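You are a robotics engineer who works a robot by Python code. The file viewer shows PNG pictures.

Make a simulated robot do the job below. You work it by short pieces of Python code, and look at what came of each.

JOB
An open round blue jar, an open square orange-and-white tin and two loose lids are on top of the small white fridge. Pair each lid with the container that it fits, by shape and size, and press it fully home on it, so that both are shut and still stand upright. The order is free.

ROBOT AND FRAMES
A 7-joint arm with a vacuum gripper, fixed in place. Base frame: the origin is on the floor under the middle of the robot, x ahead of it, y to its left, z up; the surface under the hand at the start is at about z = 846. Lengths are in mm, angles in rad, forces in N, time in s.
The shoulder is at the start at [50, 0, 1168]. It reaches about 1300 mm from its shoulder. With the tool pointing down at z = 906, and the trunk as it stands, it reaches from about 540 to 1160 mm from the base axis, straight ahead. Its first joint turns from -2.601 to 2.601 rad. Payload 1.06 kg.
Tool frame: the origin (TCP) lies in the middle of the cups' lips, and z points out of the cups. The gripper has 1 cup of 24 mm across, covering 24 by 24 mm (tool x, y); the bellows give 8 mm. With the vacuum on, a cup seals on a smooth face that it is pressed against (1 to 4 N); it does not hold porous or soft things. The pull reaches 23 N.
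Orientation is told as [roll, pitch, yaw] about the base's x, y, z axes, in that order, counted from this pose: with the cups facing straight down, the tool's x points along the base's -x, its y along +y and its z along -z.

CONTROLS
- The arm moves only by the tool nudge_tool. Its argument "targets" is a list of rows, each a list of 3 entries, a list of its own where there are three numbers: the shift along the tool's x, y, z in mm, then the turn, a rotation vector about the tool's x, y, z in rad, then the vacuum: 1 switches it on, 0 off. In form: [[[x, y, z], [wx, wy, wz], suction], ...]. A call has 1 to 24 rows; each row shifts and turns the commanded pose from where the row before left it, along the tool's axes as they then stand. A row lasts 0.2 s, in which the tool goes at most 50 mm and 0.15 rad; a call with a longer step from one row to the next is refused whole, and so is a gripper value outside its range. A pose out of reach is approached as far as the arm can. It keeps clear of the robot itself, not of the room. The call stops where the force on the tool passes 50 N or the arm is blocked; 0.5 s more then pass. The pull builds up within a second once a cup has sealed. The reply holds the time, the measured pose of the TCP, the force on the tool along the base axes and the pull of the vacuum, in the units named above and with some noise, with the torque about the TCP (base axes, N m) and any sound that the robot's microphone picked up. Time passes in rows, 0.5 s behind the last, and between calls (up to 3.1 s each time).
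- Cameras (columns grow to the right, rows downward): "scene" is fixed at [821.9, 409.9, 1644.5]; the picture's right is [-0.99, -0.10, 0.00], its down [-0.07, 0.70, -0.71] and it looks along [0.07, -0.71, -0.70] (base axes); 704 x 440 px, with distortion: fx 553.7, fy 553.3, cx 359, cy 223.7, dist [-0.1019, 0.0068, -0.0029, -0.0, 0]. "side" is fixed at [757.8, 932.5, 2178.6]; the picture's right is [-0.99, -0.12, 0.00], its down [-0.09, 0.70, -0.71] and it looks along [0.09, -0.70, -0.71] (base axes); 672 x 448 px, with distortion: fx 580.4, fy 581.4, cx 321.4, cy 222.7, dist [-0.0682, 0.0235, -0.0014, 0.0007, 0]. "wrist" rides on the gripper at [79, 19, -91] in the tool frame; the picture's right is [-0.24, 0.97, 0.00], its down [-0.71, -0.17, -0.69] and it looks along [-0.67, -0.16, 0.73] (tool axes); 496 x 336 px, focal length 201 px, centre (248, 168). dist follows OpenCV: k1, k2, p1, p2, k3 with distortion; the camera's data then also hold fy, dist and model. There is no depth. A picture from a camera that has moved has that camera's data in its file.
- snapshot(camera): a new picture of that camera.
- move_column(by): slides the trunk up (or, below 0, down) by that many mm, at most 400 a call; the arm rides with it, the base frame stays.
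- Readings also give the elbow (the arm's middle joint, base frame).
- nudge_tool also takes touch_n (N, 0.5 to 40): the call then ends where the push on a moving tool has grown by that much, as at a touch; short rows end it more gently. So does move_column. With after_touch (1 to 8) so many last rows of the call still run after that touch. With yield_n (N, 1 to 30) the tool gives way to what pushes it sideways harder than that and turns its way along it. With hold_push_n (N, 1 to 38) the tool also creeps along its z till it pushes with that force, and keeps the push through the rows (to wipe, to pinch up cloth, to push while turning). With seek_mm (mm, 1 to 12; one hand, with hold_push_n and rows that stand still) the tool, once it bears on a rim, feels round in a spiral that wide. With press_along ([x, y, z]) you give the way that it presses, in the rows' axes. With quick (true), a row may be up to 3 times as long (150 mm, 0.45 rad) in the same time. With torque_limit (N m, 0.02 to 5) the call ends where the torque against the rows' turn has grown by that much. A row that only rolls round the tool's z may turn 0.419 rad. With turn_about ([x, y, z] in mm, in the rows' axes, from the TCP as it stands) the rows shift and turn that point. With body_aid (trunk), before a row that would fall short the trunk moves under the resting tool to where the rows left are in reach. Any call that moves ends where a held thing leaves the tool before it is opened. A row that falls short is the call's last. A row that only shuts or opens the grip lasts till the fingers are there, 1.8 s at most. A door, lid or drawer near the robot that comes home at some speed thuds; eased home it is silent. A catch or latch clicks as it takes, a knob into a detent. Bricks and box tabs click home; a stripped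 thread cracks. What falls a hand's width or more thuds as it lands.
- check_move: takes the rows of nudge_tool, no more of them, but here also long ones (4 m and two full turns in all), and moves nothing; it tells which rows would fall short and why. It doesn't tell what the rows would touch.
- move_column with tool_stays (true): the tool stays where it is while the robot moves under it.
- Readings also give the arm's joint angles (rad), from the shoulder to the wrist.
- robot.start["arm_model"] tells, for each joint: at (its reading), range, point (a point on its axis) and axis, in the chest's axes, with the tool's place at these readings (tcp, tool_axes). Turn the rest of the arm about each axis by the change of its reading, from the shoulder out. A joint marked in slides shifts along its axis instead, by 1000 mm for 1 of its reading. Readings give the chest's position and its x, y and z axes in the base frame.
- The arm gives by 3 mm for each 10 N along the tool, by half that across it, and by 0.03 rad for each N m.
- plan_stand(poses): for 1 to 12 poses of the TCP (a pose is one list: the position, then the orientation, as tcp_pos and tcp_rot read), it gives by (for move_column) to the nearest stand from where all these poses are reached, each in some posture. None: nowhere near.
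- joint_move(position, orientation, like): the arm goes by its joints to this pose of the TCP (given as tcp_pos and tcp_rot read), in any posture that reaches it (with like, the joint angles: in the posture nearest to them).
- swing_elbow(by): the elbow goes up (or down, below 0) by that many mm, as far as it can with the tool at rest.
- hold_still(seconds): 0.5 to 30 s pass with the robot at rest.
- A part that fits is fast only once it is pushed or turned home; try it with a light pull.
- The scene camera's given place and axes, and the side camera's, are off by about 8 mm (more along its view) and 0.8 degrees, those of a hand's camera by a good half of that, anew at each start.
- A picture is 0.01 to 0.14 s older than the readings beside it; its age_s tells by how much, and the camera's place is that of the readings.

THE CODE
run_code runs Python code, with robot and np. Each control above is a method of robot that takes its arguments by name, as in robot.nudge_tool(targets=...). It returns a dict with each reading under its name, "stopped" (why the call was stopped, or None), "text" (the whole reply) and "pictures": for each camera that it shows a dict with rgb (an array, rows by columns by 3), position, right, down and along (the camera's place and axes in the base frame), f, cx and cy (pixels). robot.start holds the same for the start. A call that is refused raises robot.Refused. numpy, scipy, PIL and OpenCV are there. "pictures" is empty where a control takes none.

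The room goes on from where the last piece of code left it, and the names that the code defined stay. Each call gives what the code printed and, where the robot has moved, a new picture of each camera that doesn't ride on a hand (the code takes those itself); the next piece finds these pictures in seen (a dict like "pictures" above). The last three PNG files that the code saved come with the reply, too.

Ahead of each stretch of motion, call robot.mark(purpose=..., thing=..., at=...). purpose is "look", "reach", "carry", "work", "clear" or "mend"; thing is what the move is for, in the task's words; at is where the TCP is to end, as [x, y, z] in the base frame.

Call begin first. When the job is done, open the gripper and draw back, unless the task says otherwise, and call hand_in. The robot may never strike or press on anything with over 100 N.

Request:
begin()

```text
The code runs in /workdir/runs/start0.
t: 0.0
tcp_pos: [668.3, -310.3, 1103.6]
tcp_rot: [-0.001, -0.002, 0.001]
ft_force: [1.0, 0.1, -0.8]
torque: [-0.01, -0.03, 0.03]
pull: 0.0
joint angles: [0.466, 1.754, 0.12, 0.103, 0.0, -1.754, -0.466]
elbow: [578.6, -267.1, 1278.3]
trunk travel left (down, up): [-663.0, 47.0]
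chest position: [-0.9, 0.1, 1168.3]
chest axes: [[1.0, 0.0, 0.0], [0.0, 1.0, 0.0], [0.0, 0.0, 1.0]]
at 0 s; pictures: scene, side
```

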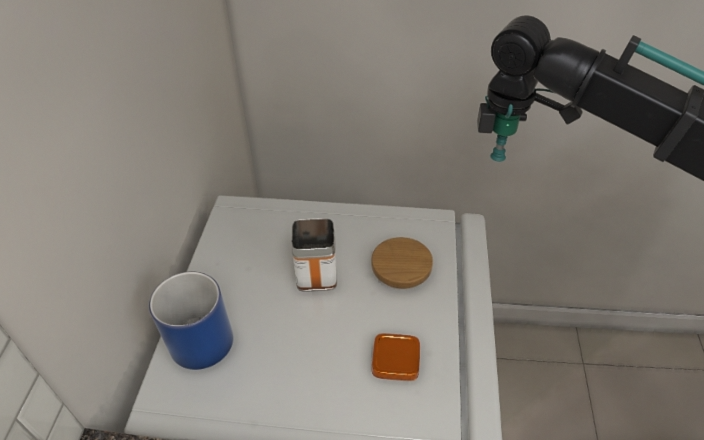

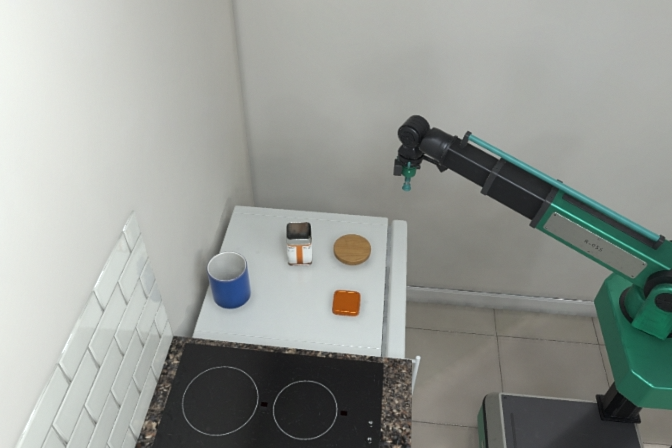

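```python
import cv2, json
from PIL import Image
s=robot.start
print({k:v for k,v in s.items() if k not in('pictures','text')})
for k,p in s['pictures'].items():
    print(k,{a:b for a,b in p.items() if a!='rgb'})
w=robot.snapshot(camera='wrist')
print(w['text'])
p=w['pictures']['wrist']; print({a:b for a,b in p.items() if a!='rgb'})
w0=p
Image.fromarray(p['rgb']).resize((1488,1008),Image.BICUBIC).save('w.png')
def crop(p,box,sc,name):
    im=Image.fromarray(p['rgb']).crop(box); im.resize((im.width*sc,im.height*sc),Image.BICUBIC).save(name)
crop(s['pictures']['scene'],(130,190,470,410),4,'a.png')
crop(s['pictures']['side'],(190,195,410,335),6,'b.png')
```

```text
{'stopped': None, 't': 0.0, 'tcp_pos': [668.3, -310.3, 1103.6], 'tcp_rot': [-0.001, -0.002, 0.001], 'ft_force': [1.0, 0.1, -0.8], 'torque': [-0.01, -0.03, 0.03], 'pull': 0.0, 'joint angles': [0.466, 1.754, 0.12, 0.103, 0.0, -1.754, -0.466], 'elbow': [578.6, -267.1, 1278.3], 'trunk travel left (down, up)': [-663.0, 47.0], 'chest position': [-0.9, 0.1, 1168.3], 'chest axes': [[1.0, 0.0, 0.0], [0.0, 1.0, 0.0], [0.0, 0.0, 1.0]], 'arm_model': {'at': [0.466, 1.75388, 0.12078, 0.10297, 0.0, -1.75388, -0.466], 'range': [[-2.56563, 2.56563], [0.66323, 2.40855], [0.0, 0.31416], [0.0, 0.31416], [-2.86234, 2.86234], [-2.00713, 2.00713], [-3.00197, 3.00197]], 'point': [[50.0, 0.0, -129.9], [50.0, 0.0, 0.1], [472.3, -212.4, 87.6], [580.4, -266.7, 110.0], [580.4, -266.7, 110.0], [668.2, -310.9, 128.2], [668.2, -310.9, 63.2]], 'axis': [[0.0, 0.0, -1.0], [-0.4493, -0.8934, 0.0], [0.8784, -0.4418, 0.182], [0.8784, -0.4418, 0.182], [0.8784, -0.4418, 0.182], [-0.4493, -0.8934, 0.0001], [0.0, -0.0001, -1.0]], 'slides': [False, False, True, True, False, False, False], 'tcp': [668.2, -310.9, -64.8], 'tool_axes': [[-1.0, 0.0, 0.0], [0.0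, 1.0, -0.0001], [0.0, -0.0001, -1.0]]}}
scene {'position': array([ 821.9,  409.9, 1644.5]), 'right': array([-0.995 , -0.0994,  0.    ]), 'down': array([-0.0696,  0.6973, -0.7134]), 'along': array([ 0.0709, -0.7098, -0.7008]), 'f': 553.7, 'cx': 359.0, 'cy': 223.7, 'fy': 553.3, 'dist': array([-0.1019,  0.0068, -0.0029, -0.    ,  0.    ]), 'model': 'radial', 'age_s': 0.108}
wrist {'position': array([ 588.1, -292.4, 1193.7]), 'right': array([2.354e-01, 9.719e-01, 5.000e-04]), 'down': array([ 0.7078, -0.1717,  0.6852]), 'along': array([ 0.6661, -0.161 , -0.7283]), 'f': 201.1, 'cx': 248.0, 'cy': 168.0, 'age_s': 0.109}
side {'position': array([ 757.8,  932.5, 2178.6]), 'right': array([-0.9923, -0.1241,  0.    ]), 'down': array([-0.0878,  0.7017, -0.707 ]), 'along': array([ 0.0878, -0.7016, -0.7072]), 'f': 580.4, 'cx': 321.4, 'cy': 222.7, 'fy': 581.4, 'dist': array([-0.0682,  0.0235, -0.0014,  0.0007,  0.    ]), 'model': 'radial', 'age_s': 0.089}
taken
{'position': array([ 588.1, -292.4, 1193.7]), 'right': array([2.354e-01, 9.719e-01, 5.000e-04]), 'down': array([ 0.7078, -0.1717,  0.6852]), 'along': array([ 0.6661, -0.161 , -0.7283]), 'f': 201.1, 'cx': 248.0, 'cy': 168.0, 'age_s': 0.109}
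at 0 s; pictures: w.png, a.png, b.png
```

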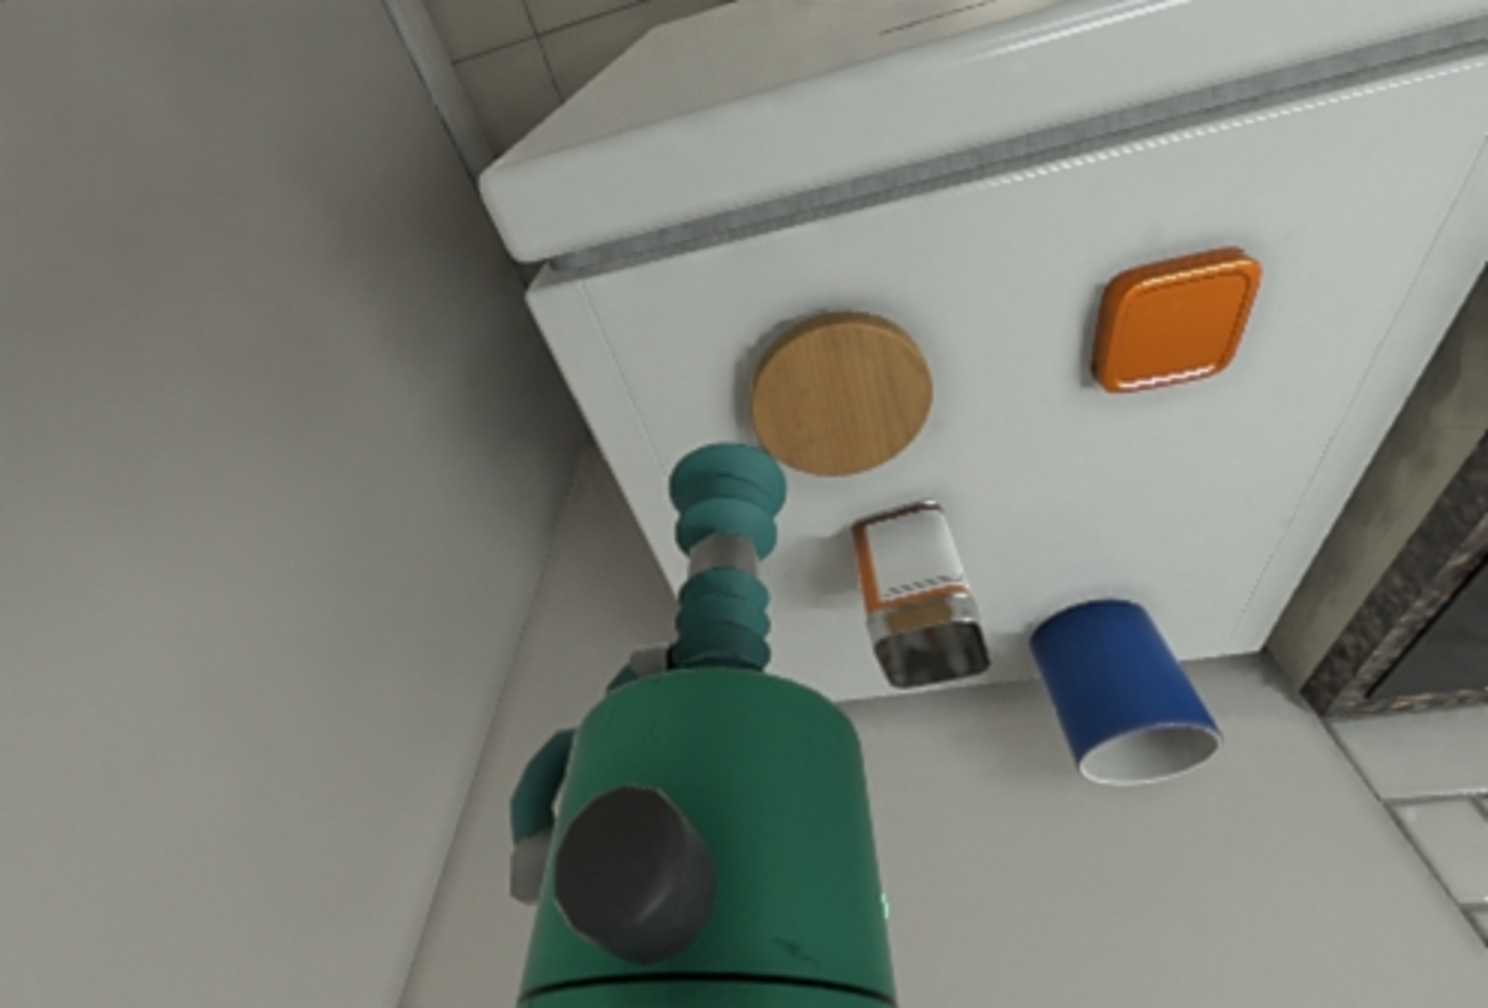

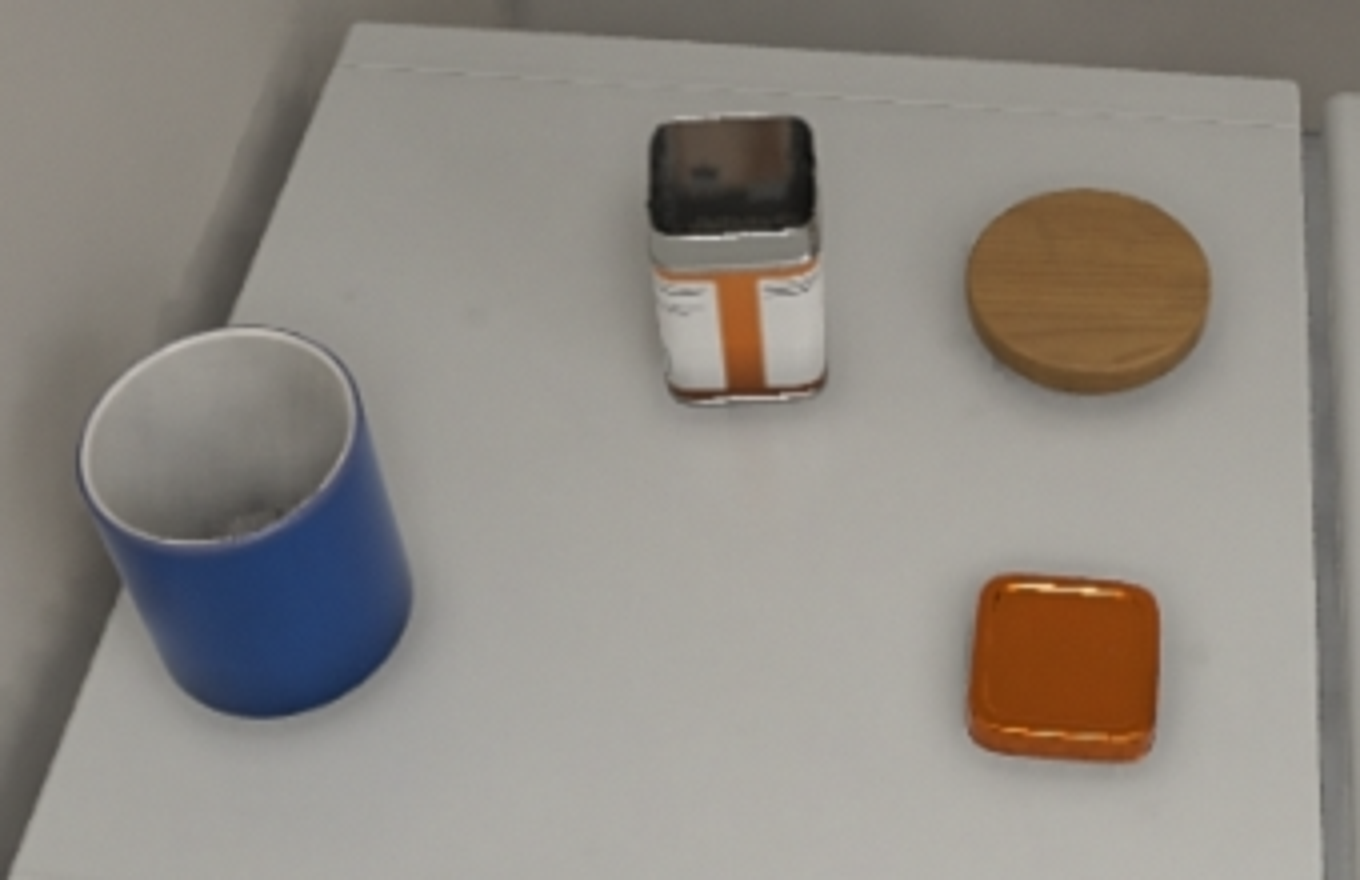

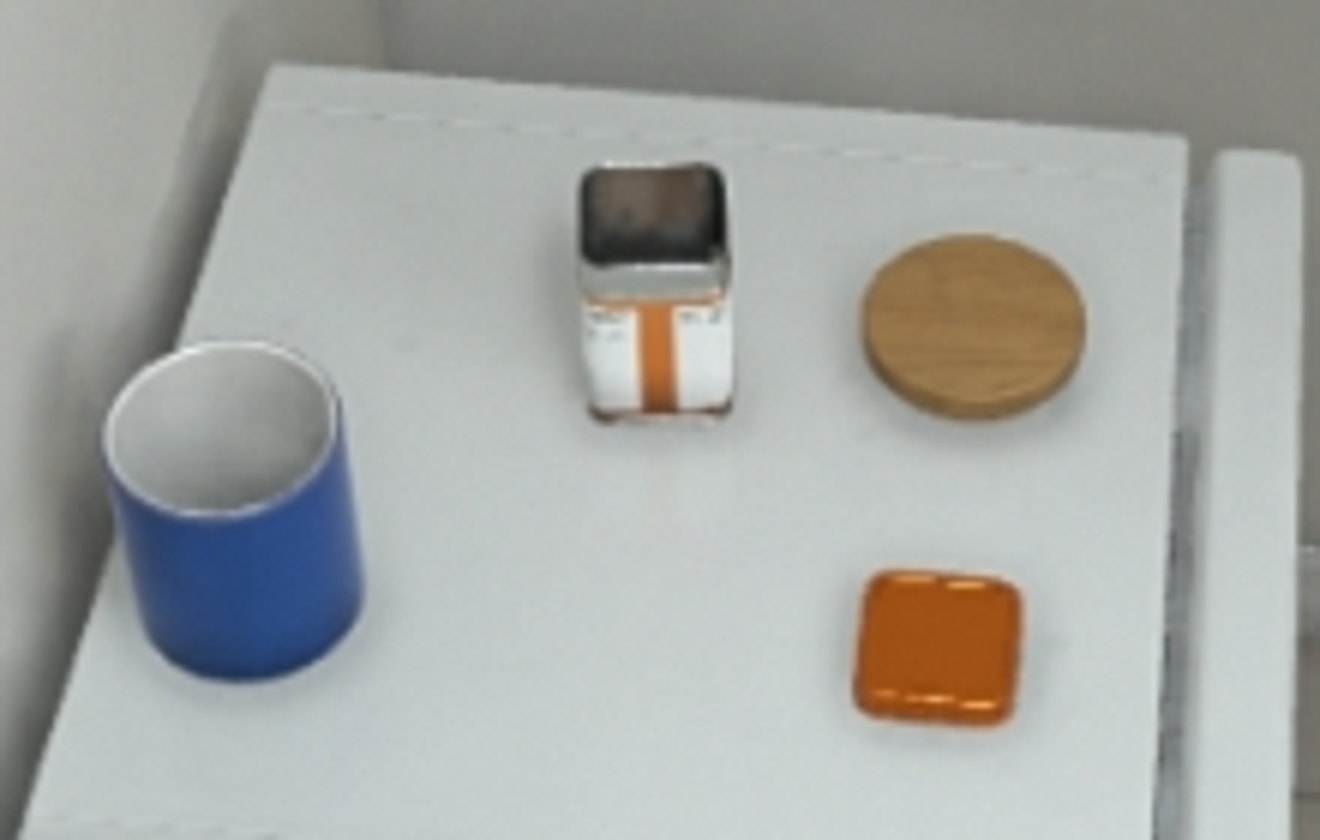

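```python
from scipy.spatial.transform import Rotation as Rot
from scipy.optimize import least_squares
from scipy import ndimage as ndi
def grab(cam,n=8):
    ps=[];rs=[]
    for i in range(n):
        r=robot.snapshot(camera=cam); ps.append(r['pictures'][cam]); rs.append(r)
    p=dict(ps[-1]); p['img']=np.mean([q['rgb'].astype(float) for q in ps],0)
    p['rgb']=p['img'].round().astype(np.uint8)
    p['spread']=np.std([q['position'] for q in ps],0)
    p['noise']=np.std([q['rgb'].astype(float) for q in ps],0).mean()
    for k in('position','right','down','along'): p[k]=np.mean([q[k] for q in ps],0)
    p['cam']=cam
    return p
V={}
for c in('scene','side','wrist'):
    V[c+'0']=grab(c); print(c,V[c+'0']['spread'],V[c+'0']['noise'])
print({k:v for k,v in w.items() if k!='pictures'})
def camRt(p):
    R=np.array([p['right'],p['down'],p['along']]).T
    u,_,vt=np.linalg.svd(R); return u@vt,np.array(p['position'],float)
def proj(p,X,d=None):
    R,t=camRt(p)
    if d is not None:
        t=t+R@d[:3]; R=R@Rot.from_rotvec(d[3:6]).as_matrix()
    c=(np.atleast_2d(X)-t)@R
    x=c[:,0]/c[:,2];y=c[:,1]/c[:,2]
    if 'dist' in p:
        k1,k2,p1,p2,k3=p['dist'];r2=x*x+y*y;g=1+k1*r2+k2*r2**2+k3*r2**3
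        x,y=x*g+2*p1*x*y+p2*(r2+2*x*x),y*g+p1*(r2+2*y*y)+2*p2*x*y
    return np.c_[p['f']*x+p['cx'],p.get('fy',p['f'])*y+p['cy']]
def ray(p,uv,d=None):
    R,t=camRt(p)
    if d is not None:
        t=t+R@d[:3]; R=R@Rot.from_rotvec(d[3:6]).as_matrix()
    uv=np.atleast_2d(np.array(uv,float))
    K=np.array([[p['f'],0,p['cx']],[0,p.get('fy',p['f']),p['cy']],[0,0,1]])
    n=cv2.undistortPoints(uv[:,None,:],K,np.array(p.get('dist',np.zeros(5)),float))[:,0]
    D=np.c_[n,np.ones(len(n))]@R.T
    return t,D/np.linalg.norm(D,axis=1)[:,None]
def onz(p,uv,z,d=None):
    t,D=ray(p,uv,d); return t+D*((z-t[2])/D[:,2])[:,None]
def tri(obs):
    A=np.zeros((3,3));b=np.zeros(3)
    for p,uv in obs:
        t,D=ray(p,uv);M=np.eye(3)-np.outer(D[0],D[0]);A+=M;b+=M@t
    X=np.linalg.solve(A,b); return X.round(1),[(proj(p,X)[0]-uv).round(1) for p,uv in obs]
A=lambda x,y:(V['scene0'],np.array([130+x/4-.5,190+y/4-.5]))
B=lambda x,y:(V['side0'],np.array([190+x/6-.5,195+y/6-.5]))
W=lambda x,y:(V['wrist0'],np.array([x/3-.5,y/3-.5]))
print('wood',tri([A(1089,280),B(975,318),W(842,398)]))
print('olid',tri([A(1066,655),B(940,640),W(1183,326)]))
print('tin',tri([A(732,175),B(654,213),W(932,655)]))
print('jar',tri([A(219,436),B(222,430),W(1150,754)]))
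print('corner',tri([A(1298,82),B(1187,137),W(527,293)]))
print(proj(V['scene0'],s['tcp_pos']),proj(V['side0'],s['tcp_pos']),proj(V['wrist0'],s['tcp_pos']))
crop(V['scene0'],(470,100,540,175),12,'a.png')
crop(V['side0'],(385,150,435,200),16,'b.png')
crop(V['wrist0'],(210,70,430,275),6,'w.png')
```

```text
scene [1.13686838e-13 5.68434189e-14 0.00000000e+00] 0.6905800452554478
side [1.13686838e-13 0.00000000e+00 0.00000000e+00] 0.7257904323179399
wrist [0.00000000e+00 5.68434189e-14 0.00000000e+00] 5.796456066498388
{'stopped': None, 'text': 'taken', 'taken': ''}
wood (array([ 812.3, -283.2,  865.1]), [array([-1. ,  3.3]), array([ 0.8, -1.7]), array([-0.2,  0.5])])
olid (array([811.8, -80.3, 860.4]), [array([-1. ,  3.9]), array([ 0.6, -2.2]), array([-0.4, -0. ])])
tin (array([ 971.9, -250. ,  956.6]), [array([-1.7,  2. ]), array([ 0.6, -2.1]), array([ 0.6, -1.2])])
jar (array([1146.8,  -79.4,  966.5]), [array([-2.7,  2.4]), array([ 0.8, -2.6]), array([ 0.4, -1.7])])
corner (array([ 708.9, -456.2,  840.9]), [array([-1.3,  2.9]), array([ 1., -2.]), array([ 0.5, -0. ])])
[[499.26528782 157.58760813]] [[408.14958701 185.44253824]] [[250.37441961 164.8621478 ]]
at 0 s; pictures: a.png, b.png, w.png
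```

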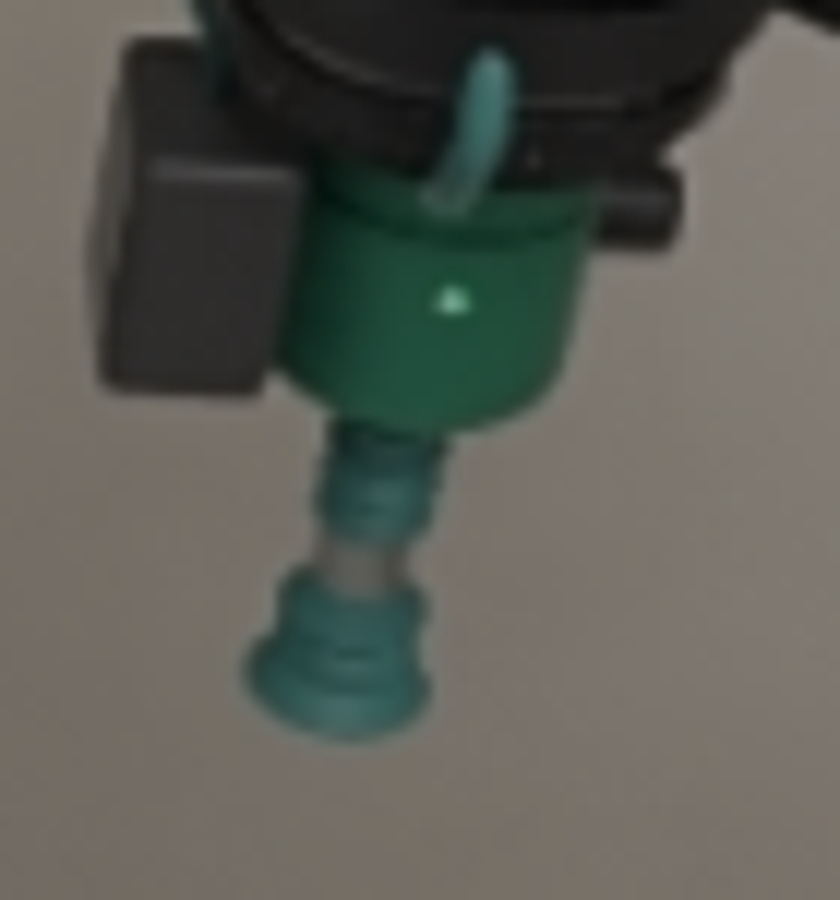

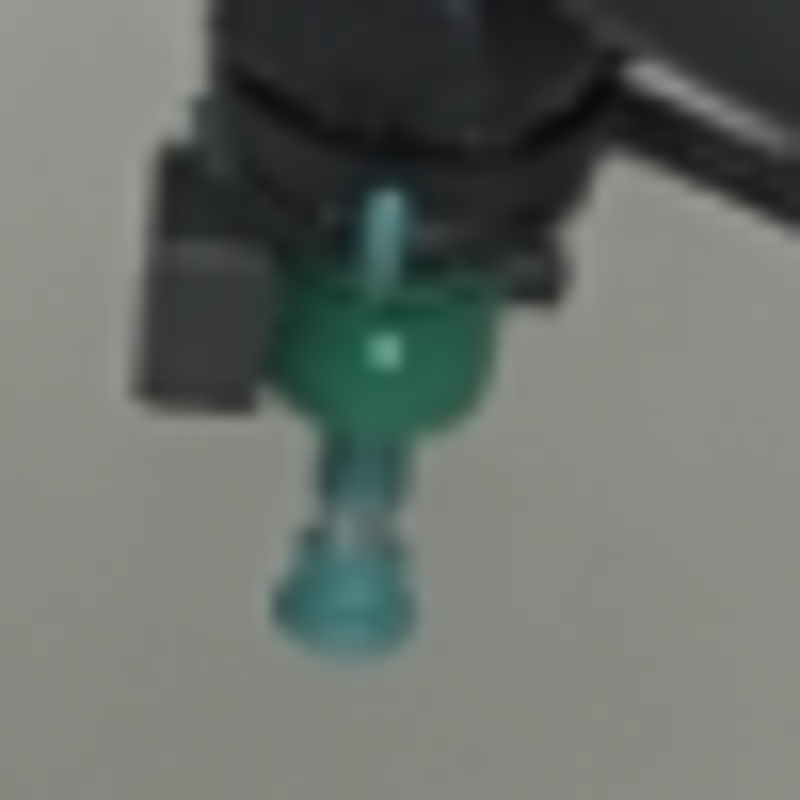

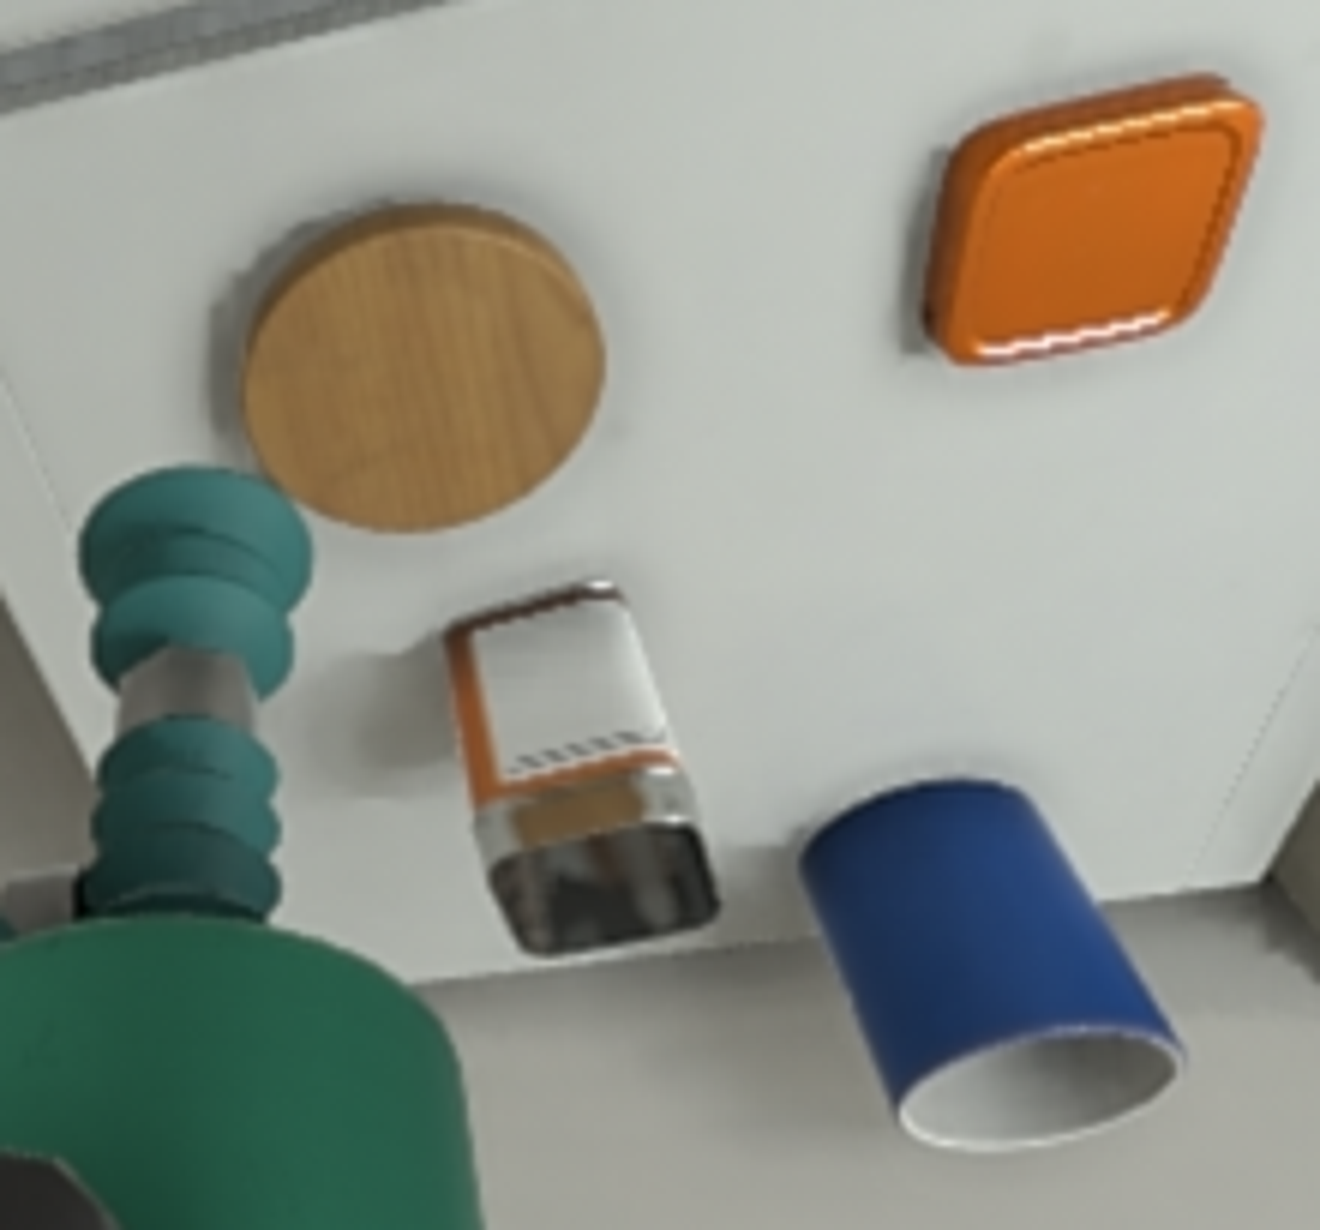

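```python
from scipy.spatial import ConvexHull
R0=np.diag([-1.,1,-1])
def toolR(rpy): return Rot.from_euler('xyz',rpy).as_matrix()@R0
P=dict(z0=846.,wx=812,wy=-283,wr=56,wzt=866,wzb=854,
 ox=812,oy=-80,oyaw=0.,oa=37,ob=37,orc=13,ozt=862,
 tx=972,ty=-250,tyaw=0.15,ta=35,tb=35,trc=12,tzt=956,
 jx=1147,jy=-79,jr=54,jzt=968,cr=12.,
 fx0=709,fy0=-456,fx1=1200,fyaw=0.)
for c in('scene','side','wrist'):
    for i in range(6): P[f'{c}{i}']=0.
def circ(x,y,r,z,n=96):
    a=np.linspace(0,2*np.pi,n,endpoint=False); return np.c_[x+r*np.cos(a),y+r*np.sin(a),np.full(n,z)]
def rsq(x,y,yaw,a,b,rc,z,n=10):
    o=[]
    for k,(sx,sy) in enumerate([(1,1),(-1,1),(-1,-1),(1,-1)]):
        t=np.linspace(0,np.pi/2,n)+k*np.pi/2
        o.append(np.c_[sx*(a-rc)+rc*np.cos(t),sy*(b-rc)+rc*np.sin(t)])
    o=np.vstack(o)@np.array([[np.cos(yaw),np.sin(yaw)],[-np.sin(yaw),np.cos(yaw)]])
    return np.c_[o+[x,y],np.full(len(o),z)]
def camd(P,p):
    return np.array([P[f"{p['cam']}{i}"] for i in range(6)])
# point-based first adjustment
pts={'wood':[A(1089,280),B(975,318),W(842,399)],'olid':[A(1066,655),B(940,640),W(1183,327)],'tin':[A(732,175),B(654,213),W(932,655)],'jar':[A(220,434),B(222,430),W(1150,754)],'corner':[A(1298,82),B(1187,137),W(527,293)],
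 'c2':[A(355,22),B(272,64)]}
tcpobs=[(V['scene0'],np.array([470+337/12-.5,100+682/12-.5])),(V['side0'],np.array([385+344/16-.5,150+612/16-.5])),(V['wrist0'],np.array([242.2,163.4]))]
names=list(pts)
def res(x):
    d={c:x[6*i:6*i+6] for i,c in enumerate(('scene','side','wrist'))}; r=[]
    for i,n in enumerate(names):
        X=x[18+3*i:21+3*i]
        for p,uv in pts[n]: r+=list((proj(p,X,d[p['cam']])[0]-uv)/0.5)
        if n in('corner','c2'): r.append((X[2]-845)/2)
    for p,uv in tcpobs: r+=list((proj(p,[667.6,-310.8,1103.5],d[p['cam']])[0]-uv)/0.7)
    for c,k in(('scene',1),('side',1),('wrist',.6)): r+=list(d[c]/(k*np.array([5,5,8,.009,.009,.009])))
    return np.array(r)
x0=np.r_[np.zeros(18),np.concatenate([tri(pts[n])[0] for n in names])]
o=least_squares(res,x0,x_scale='jac');np.set_printoptions(suppress=True,precision=4,linewidth=150)
print(o.cost,o.x[:18].reshape(3,6),o.x[18:].reshape(-1,3))
for j,c in enumerate(('scene','side','wrist')):
    for i in range(6): P[f'{c}{i}']=o.x[6*j+i]
X=o.x[18:].reshape(-1,3)
for k,n in zip('wotj',range(4)): P[k+'x'],P[k+'y'],P[k+'zt']=X[n]
d=camd(P,V['scene0'])
f=lambda z,*q: onz(V['scene0'],[A(*a)[1] for a in q],z,d).round(1)
print(f(P['wzt'],(966,280),(1211,280)),f(P['jzt'],(77,460),(362,410)),f(P['ozt'],(972,660),(1160,665),(1000,574),(1130,583)),f(P['tzt'],(648,180),(817,172),(675,120),(790,113),(675,236),(790,231)))
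```

```text
6.505813050820172 [[ 2.6228 -2.7421 -8.9289 -0.0063 -0.0021  0.0022]
 [ 0.4073 -0.7759 -1.3431  0.0039  0.0029  0.0046]
 [ 4.4859  0.7759 -0.5559  0.0036 -0.0027 -0.0029]] [[ 809.1424 -280.0413  870.4986]
 [ 809.3567  -79.0284  864.3176]
 [ 968.6392 -248.0255  960.0758]
 [1144.066   -79.0499  969.1098]
 [ 706.1354 -451.3383  846.8956]
 [1218.9183 -452.2373  844.9958]]
[[ 867.3 -275.1  870.5]
 [ 752.4 -286.   870.5]] [[1196.3  -60.3  969.1]
 [1091.3  -96.7  969.1]] [[ 847.6  -73.2  864.3]
 [ 770.7  -78.   864.3]
 [ 839.4 -116.4  864.3]
 [ 784.4 -117.   864.3]] [[1004.6 -240.5  960.1]
 [ 931.8 -252.5  960.1]
 [ 999.4 -278.6  960.1]
 [ 948.7 -288.   960.1]
 [ 987.  -209.   960.1]
 [ 938.7 -216.6  960.1]]
at 0 s; pictures: none, as the robot has not moved
```

```python
last=s; LOG=[]
def rows_to(way,rpy,suck,frm=None,vmax=42,nmin=2):
    frm=frm or last
    p0=np.array(frm['tcp_pos'],float);Ra=toolR(frm['tcp_rot']);Rb=toolR(rpy)
    C=np.vstack([p0,np.atleast_2d(way)])  # bezier control points
    from math import comb
    u=np.linspace(0,1,400);n=len(C)-1
    cur=sum(comb(n,i)*((1-u)**(n-i)*u**i)[:,None]*C[i] for i in range(n+1))
    L=np.r_[0,np.cumsum(np.linalg.norm(np.diff(cur,axis=0),axis=1))]
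    rv=Rot.from_matrix(Ra.T@Rb).as_rotvec()
    N=int(max(nmin,np.ceil(1.5*L[-1]/vmax),np.ceil(1.5*np.linalg.norm(rv)/0.13)))
    t=np.arange(1,N+1)/N;e=3*t*t-2*t**3
    rows=[];p=p0;R=Ra
    for k in e:
        q=np.array([np.interp(k*L[-1],L,cur[:,i]) for i in range(3)]);Rn=Ra@Rot.from_rotvec(rv*k).as_matrix()
        rows.append([(R.T@(q-p)).tolist(),Rot.from_matrix(R.T@Rn).as_rotvec().tolist(),suck]);p=q;R=Rn
    return rows
def do(rows,**k):
    global last
    last=robot.nudge_tool(targets=rows,**k);LOG.append(last);print(last['text']);return last
def views(tag,n=12):
    for c in('scene','side','wrist'):
        V[c+tag]=grab(c,n if c=='wrist' else 3);V[c+tag]['rd']={k:v for k,v in last.items() if k!='pictures'}
for c in('scene','side','wrist'): V[c+'0']['rd']={k:v for k,v in s.items() if k!='pictures'}
robot.mark(purpose='reach',thing='square orange lid',at=[809,-79,915])
do(rows_to([[790,-110,1040],[809,-79,915]],[0,0,0],0))
views('1')
print({a:b for a,b in V['wrist1'].items() if a not in('rgb','img','rd')})
print(last['pictures'].keys())
crop(V['wrist1'],(0,0,496,336),3,'w.png')
```

```text
t: 3.0
tcp_pos: [809.2, -80.5, 914.2]
tcp_rot: [-0.001, -0.002, 0.001]
ft_force: [0.1, 0.8, -0.3]
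torque: [0.02, 0.02, -0.02]
pull: 0.0
joint angles: [0.105, 1.491, 0.152, 0.134, 0.0, -1.491, -0.105]
elbow: [710.6, -70.7, 1113.8]
joints allow a turn about the tool's z of: [2.967, -2.793]
trunk travel left (down, up): [-663.0, 47.0]
chest position: [-0.9, 0.2, 1168.3]
chest axes: [[1.0, 0.0, 0.0], [0.0, 1.0, -0.0001], [0.0, 0.0001, 1.0]]
{'position': array([ 731.1,  -60.2, 1003.3]), 'right': array([ 0.2349,  0.972 , -0.0004]), 'down': array([ 0.7085, -0.1709,  0.6848]), 'along': array([ 0.6655, -0.1611, -0.7288]), 'f': 201.1, 'cx': 248.0, 'cy': 168.0, 'age_s': 0.111, 'spread': array([0., 0., 0.]), 'noise': np.float64(3.8395347008197476), 'cam': 'wrist'}
dict_keys([])
at 3 s; pictures: scene, side, w.png
```

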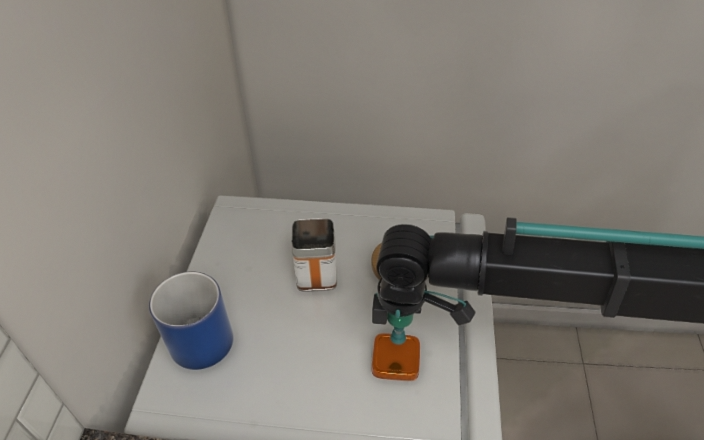

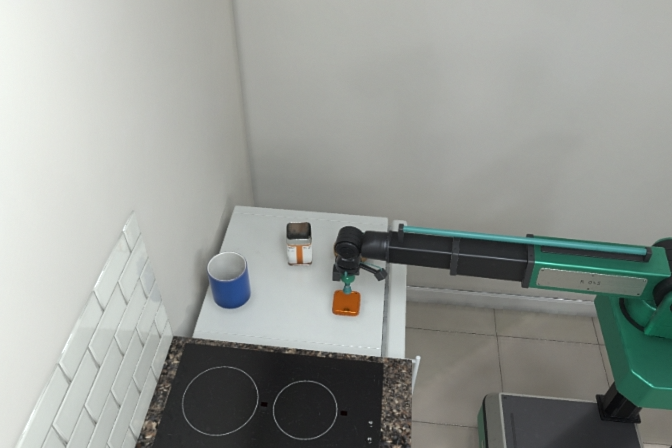

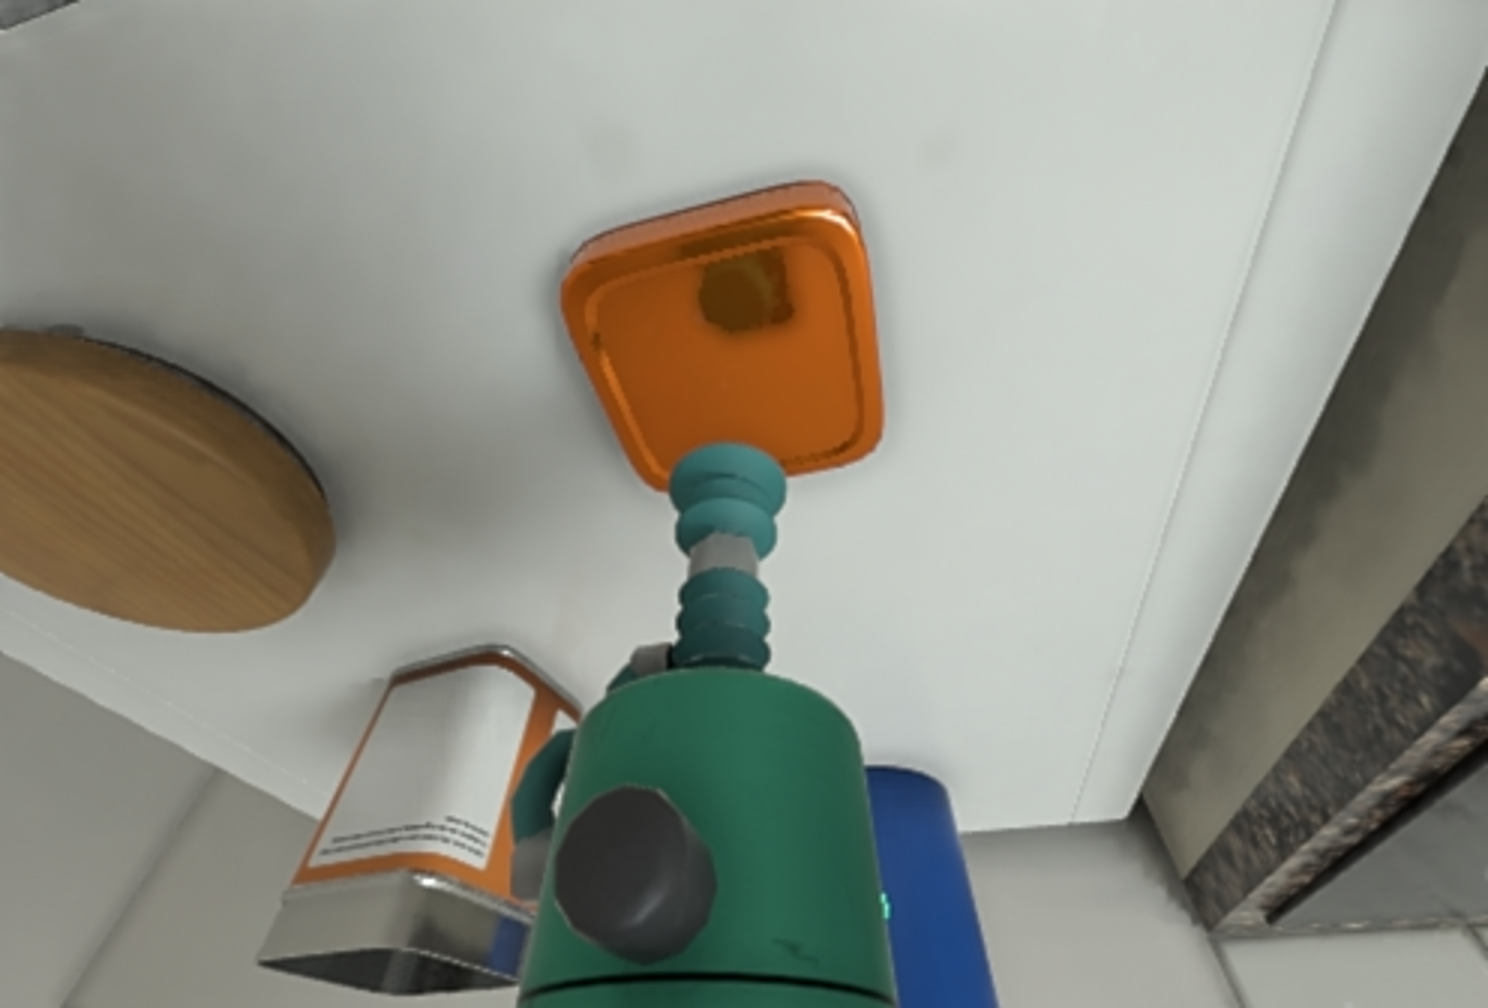

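```python
p=robot.snapshot(camera='wrist')['pictures']['wrist'];print(p['position'],p['right'],p['along'])
for i in range(3):
    r=robot.hold_still(seconds=0.5);p=robot.snapshot(camera='wrist')['pictures']['wrist']
    print(r['t'],r['tcp_pos'],r['tcp_rot'],r['ft_force'],r['joint angles'],p['position'],p['right'],p['along'],p['position']-r['tcp_pos'])
last=r
```

```text
[ 731.1  -60.2 1003.3] [ 0.2349  0.972  -0.0004] [ 0.6655 -0.1611 -0.7288]
3.6 [809.0, -80.7, 914.5] [-0.001, -0.002, 0.001] [0.6, 0.5, 0.9] [0.105, 1.491, 0.152, 0.134, 0.0, -1.491, -0.105] [ 730.9  -60.4 1003.7] [ 0.2349  0.972  -0.    ] [ 0.6657 -0.1609 -0.7286] [-78.1  20.3  89.2]
4.1 [809.0, -80.7, 914.6] [-0.001, -0.002, 0.001] [0.3, 0.9, -0.1] [0.105, 1.491, 0.152, 0.134, 0.0, -1.491, -0.105] [ 730.9  -60.4 1003.7] [ 0.2349  0.9721 -0.    ] [ 0.6657 -0.1609 -0.7286] [-78.1  20.3  89.1]
4.6 [809.1, -80.7, 914.6] [-0.001, -0.002, 0.001] [0.4, -0.6, 0.5] [0.105, 1.491, 0.152, 0.134, 0.0, -1.491, -0.105] [ 731.   -60.4 1003.7] [ 0.2349  0.972  -0.    ] [ 0.6657 -0.1609 -0.7286] [-78.1  20.3  89.1]
at 5 s; pictures: scene, side
```

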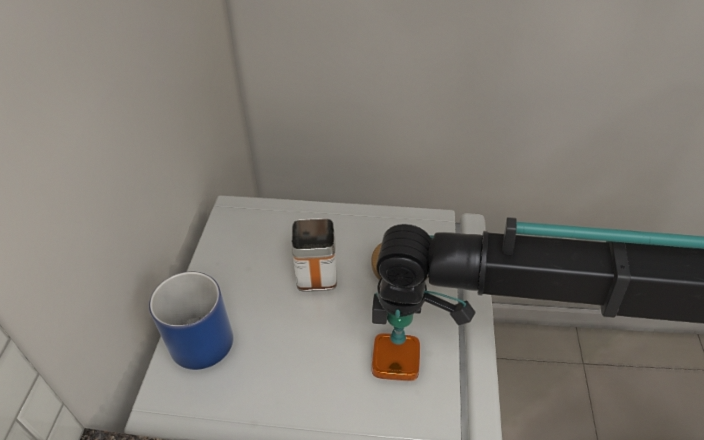

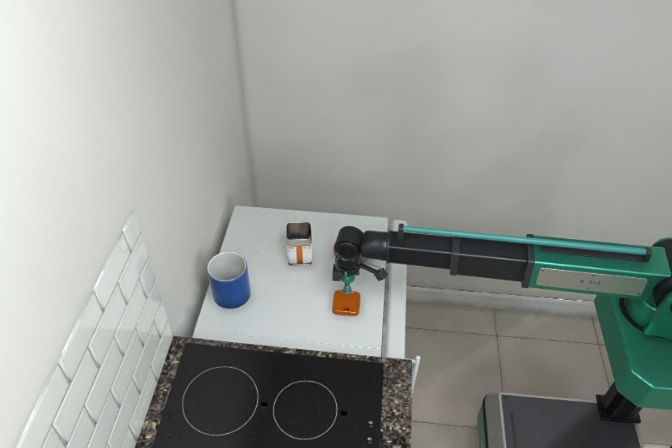

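```python
# gripper mask in wrist picture
gm=np.zeros((336,496),np.uint8)
poly=np.array([(668,490),(675,462),(700,445),(730,440),(765,450),(788,480),(780,530),(760,565),(772,600),(772,670),(820,685),(860,725),(880,860),(895,905),(897,1008),(515,1008),(522,905),(508,890),(510,800),(540,745),(575,720),(605,690),(632,650),(668,640),(677,590),(688,565),(673,530)])/3
cv2.fillPoly(gm,[poly.round().astype(np.int32)],1);gm=cv2.dilate(gm,np.ones((7,7),np.uint8))
Rw0,_=camRt(V['wrist1']); Rt0=toolR([0,0,0])
Rct=np.array([[-0.2349,0.972,0],[-0.7083,-0.1712,-0.6849],[-0.6657,-0.1609,0.7286]]).T # camera axes in the tool
u_,_,vt_=np.linalg.svd(Rct);Rct=u_@vt_
cnom=np.array([79,19.1,-90.6])
def toolpose(P,tag):
    R,t=camRt(V['wrist'+tag]);Rt=R@Rct.T
    return Rt,t-Rt@cnom+vsh(P,tag)
def vsh(P,tag): return np.array([P.get(f'v{tag}{a}',0.) for a in 'xyz'])
def pj(P,vn,X):
    p=V[vn]
    if p['cam']=='wrist': X=X-vsh(P,vn[5:])
    return proj(p,X,camd(P,p))
def tagof(vn): return vn[len(V[vn]['cam']):]
def olid_pts(P,x,y,yaw,zt):
    a,rc=P['oa'],P['orc'];e=P['oe']
    return np.vstack([rsq(x,y,yaw,a,a,rc,zt-P['oh'])]+[rsq(x,y,yaw,a-e*(1-np.cos(t)),a-e*(1-np.cos(t)),rc-e*(1-np.cos(t)),zt-e*(1-np.sin(t))) for t in(0,.5,1.0,1.57)])
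def wood_pts(P,x,y,zt):
    r=P['wr'];e=1.5
    return np.vstack([circ(x,y,r,zt-P['wh']),circ(x,y,r,zt-e),circ(x,y,r-e,zt)])
def shape(P,n,vn):
    if n=='olid': return olid_pts(P,P['ox'],P['oy'],P['oyaw'],P['z0']+P['oh'])
    if n=='wood': return wood_pts(P,P['wx'],P['wy'],P['wzt'])
    if n=='jar': return np.vstack([circ(P['jx'],P['jy'],P['jr'],P['jzt']-1),circ(P['jx'],P['jy'],P['jr']-1,P['jzt']),circ(P['jx'],P['jy'],P['jr'],P['z0']+P['je']),circ(P['jx'],P['jy'],P['jr']-P['je'],P['z0'])])
    if n=='jin': return circ(P['jx'],P['jy'],P['jri'],P['jzt'])
    if n=='rim': return rsq(P['tx'],P['ty'],P['tyaw'],P['ta'],P['ta'],P['trc'],P['tzt'])
    Rt,t=toolpose(P,tagof(vn))
    if n=='cup': return circ(0,0,P['cr'],-0.5)@Rt.T+t
    if n=='holid': return olid_pts(P,P['hx'],P['hy'],P['hyaw'],P['hz'])@Rot.from_rotvec([P['hrx'],P['hry'],0]).as_matrix().T@(Rt@R0).T+t
    if n=='hwood': return wood_pts(P,P['gx'],P['gy'],P['gz'])@Rot.from_rotvec([P['grx'],P['gry'],0]).as_matrix().T@(Rt@R0).T+t
def outline(P,n,vn):
    uv=pj(P,vn,shape(P,n,vn));return uv[ConvexHull(uv).vertices]
def sdist(poly,q):
    e=np.roll(poly,-1,0)-poly;l=np.linalg.norm(e,axis=1);k=l>1e-6
    nn=np.c_[e[k,1],-e[k,0]]/l[k,None]
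    return (q@nn.T-(nn*poly[k]).sum(1)).max(1)
def measure(P,n,vn,rng,keep=None,step=2.0):
    po=outline(P,n,vn);c=np.vstack([po,po[:1]]);L=np.r_[0,np.cumsum(np.linalg.norm(np.diff(c,axis=0),axis=1))]
    ss=np.arange(0,L[-1],step);at=lambda s_:np.c_[np.interp(s_%L[-1],L,c[:,0]),np.interp(s_%L[-1],L,c[:,1])]
    q=at(ss);tg=at(ss+.7)-at(ss-.7);tg/=np.linalg.norm(tg,axis=1)[:,None];nn=np.c_[tg[:,1],-tg[:,0]]
    img=V[vn]['img'];H,Wd=img.shape[:2];out=[]
    if 'sp' not in V[vn]:
        Y=img@[.299,.587,.114];V[vn]['sp']=[ndi.spline_filter(a) for a in(Y,(img[...,0]-Y)*.7,(img[...,2]-Y)*.7)]
    ts=np.arange(-rng-.5,rng+.51,.1)
    for a,b,t_ in zip(q,nn,tg):
        if not(3<a[0]<Wd-4 and 3<a[1]<H-4): continue
        if V[vn]['cam']=='wrist' and n!='cup' and gm[int(a[1]),int(a[0])]: continue
        if keep and not keep(a,b): continue
        xy=a+ts[:,None]*b
        pr=np.array([np.mean([ndi.map_coordinates(ch,[(xy+k*t_)[:,1],(xy+k*t_)[:,0]],order=3,prefilter=False,mode='mirror') for k in(-.7,0,.7)],0) for ch in V[vn]['sp']])
        dd=pr[:,10:]-pr[:,:-10]
        g=dd[0] if n=='rim' else np.linalg.norm(dd,axis=0)
        if n in('olid','wood','holid','hwood'): g=g*((dd[2]-dd[1])>3)
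        i=g.argmax()
        if i in(0,len(g)-1) or g[i]<10: continue
        out.append(a+ts[i+5]*b)
    return np.array(out).reshape(-1,2)
PRI={}
for c,k in(('scene',1),('side',1),('wrist',.6)):
    for i,sg in enumerate([5,5,8,.009,.009,.009]): PRI[f'{c}{i}']=(0,sg*k)
P.update(oh=18,oe=2.5,oa=38,wh=14,wr=57.5,jr=55,je=3,ta=35,tyaw=.165,oyaw=.02,bscene=0,bside=0,bwrist=0)
PRI.update(z0=(846,2),oe=(2.5,1),je=(3,2),cr=(12,.15),bscene=(0,.3),bside=(0,.3),bwrist=(0,.2))
def addview(tag,sg=.8):
    for a in'xyz': P[f'v{tag}{a}']=0.;PRI[f'v{tag}{a}']=(0,sg)
addview('0');addview('1')
OBS={}
for vn in('scene0','side0','wrist0'):
    for n in('olid','wood','jar','rim'): OBS[(n,vn)]=None
OBS[('olid','wrist1')]=None;OBS[('wood','wrist1')]=lambda a,b:a[1]>172;OBS[('rim','wrist1')]=None;OBS[('jar','wrist1')]=None
OBS[('cup','wrist0')]=lambda a,b:b[1]<.45
for vn in('scene0','side0','scene1','side1'): OBS[('cup',vn)]=lambda a,b:b[1]>-.2
E={}
def fit(free,rngs=(4,2.5,1.5),only=None,verbose=True):
    keys=only or list(OBS)
    for rng in rngs:
        for k in keys: E[k]=measure(P,k[0],k[1],rng,OBS[k])
        def rs(x,parts=False):
            Q=dict(P);Q.update(zip(free,x));r={}
            for k in keys:
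                if len(E[k]): r[k]=sdist(outline(Q,*k),E[k])-Q['b'+V[k[1]]['cam']]
            if parts: return r
            e=np.concatenate(list(r.values()));e=np.sign(e)*np.sqrt(np.log1p((e/.4)**2))*.4/.7
            return np.r_[e,[(Q[f]-PRI[f][0])/PRI[f][1] for f in free if f in PRI]]
        sc=np.array([.002 if('yaw' in f or f[-2:] in('rx','ry') or(f[-1] in'345' and f[:-1] in('scene','side','wrist'))) else 1 for f in free])
        x0=np.array([P[f] for f in free],float)
        def jac(x):
            r0=rs(x);return np.array([(rs(x+np.eye(len(x))[i]*sc[i]*.01)-r0)/(sc[i]*.01) for i in range(len(x))]).T
        o=least_squares(rs,x0,jac=jac,x_scale=sc,max_nfev=20,ftol=1e-5);P.update(zip(free,o.x))
    sd=np.sqrt(np.diag(np.linalg.pinv(o.jac.T@o.jac)))
    if verbose:
        print(', '.join(f'{f}={P[f]:.{4 if c<1 else 2}f}±{s_:.{4 if c<1 else 2}f}' for f,s_,c in zip(free,sd,sc)))
        print('; '.join(f'{k[0]}/{k[1]} n{len(v)} {np.median(v):.2f} {np.median(abs(v)):.2f}' for k,v in rs(o.x,True).items()))
def show(vn,box,sc,name,extra=()):
    im=np.array(Image.fromarray(V[vn]['rgb']).crop(box).resize(((box[2]-box[0])*sc,(box[3]-box[1])*sc),Image.BICUBIC))
    T=lambda q:((q+.5-box[:2])*sc-.5)
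    for k in list(OBS)+[(e,vn) for e in extra]:
        if k[1]!=vn: continue
        cv2.polylines(im,[(T(outline(P,*k))*16).astype(np.int32)],True,(0,255,0),1,cv2.LINE_AA,4)
        for q in E.get(k,[]): cv2.circle(im,tuple(int(round(v)) for v in T(q)),1,(255,0,255),-1)
    Image.fromarray(im).save(name)
FREE=list(PRI)+'ox oy oyaw oa orc oh wx wy wr wzt wh jx jy jr jzt tx ty tyaw ta trc tzt'.split()
import time;t0=time.time()
fit(FREE,(5,3,2,1.5));print(time.time()-t0)
print(toolpose(P,'0')[1],toolpose(P,'1')[1])
show('wrist1',(0,40,360,336),4,'w.png');show('scene0',(130,190,470,410),4,'a.png');show('wrist0',(210,70,430,275),6,'b.png')
```

```text
scene0=1.90±2.51, scene1=-0.62±2.31, scene2=-9.94±2.47, scene3=-0.0022±0.0024, scene4=-0.0019±0.0027, scene5=0.0048±0.0023, side0=-0.98±4.13, side1=4.09±3.92, side2=-5.03±4.56, side3=0.0076±0.0023, side4=0.0034±0.0025, side5=0.0065±0.0027, wrist0=4.08±0.30, wrist1=1.95±0.30, wrist2=-5.10±0.67, wrist3=0.0074±0.0018, wrist4=-0.0039±0.0022, wrist5=-0.0030±0.0023, z0=848.39±0.86, oe=2.92±0.95, je=3.09±0.90, cr=12.18±0.12, bscene=0.02±0.09, bside=-0.06±0.07, bwrist=-0.17±0.08, v0x=0.60±0.69, v0y=0.81±0.69, v0z=0.30±0.64, v1x=-0.22±0.67, v1y=-0.44±0.67, v1z=-0.37±0.63, ox=810.62±0.77, oy=-79.63±0.72, oyaw=-0.0012±0.0045, oa=38.32±0.19, orc=14.96±0.41, oh=19.39±0.78, wx=810.84±0.77, wy=-280.47±0.76, wr=57.50±0.26, wzt=876.57±0.85, wh=17.20±0.60, jx=1144.96±1.36, jy=-79.33±1.31, jr=54.98±0.24, jzt=971.21±1.11, tx=969.22±0.94, ty=-247.42±0.94, tyaw=0.1673±0.0115, ta=35.60±0.28, trc=13.70±1.13, tzt=963.13±0.83
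olid/scene0 n80 -0.07 0.17; wood/scene0 n90 -0.01 0.11; jar/scene0 n140 0.08 0.12; rim/scene0 n65 -0.02 0.21; olid/side0 n49 -0.04 0.14; wood/side0 n55 -0.03 0.13; jar/side0 n79 0.05 0.14; rim/side0 n38 -0.14 0.16; olid/wrist0 n86 0.06 0.14; wood/wrist0 n81 -0.03 0.13; jar/wrist0 n97 -0.13 0.17; rim/wrist0 n50 0.08 0.16; olid/wrist1 n151 0.06 0.16; wood/wrist1 n68 -0.03 0.07; rim/wrist1 n87 -0.13 0.13; jar/wrist1 n48 -0.03 0.13; cup/wrist0 n31 0.08 0.13; cup/scene0 n11 -0.00 0.10; cup/side0 n6 0.02 0.07; cup/scene1 n13 0.18 0.18; cup/side1 n8 0.06 0.06
10.483261108398438
[ 667.7435 -310.6968 1103.438 ] [809.8517 -79.7641 912.3164]
at 5 s; pictures: w.png, a.png, b.png
```

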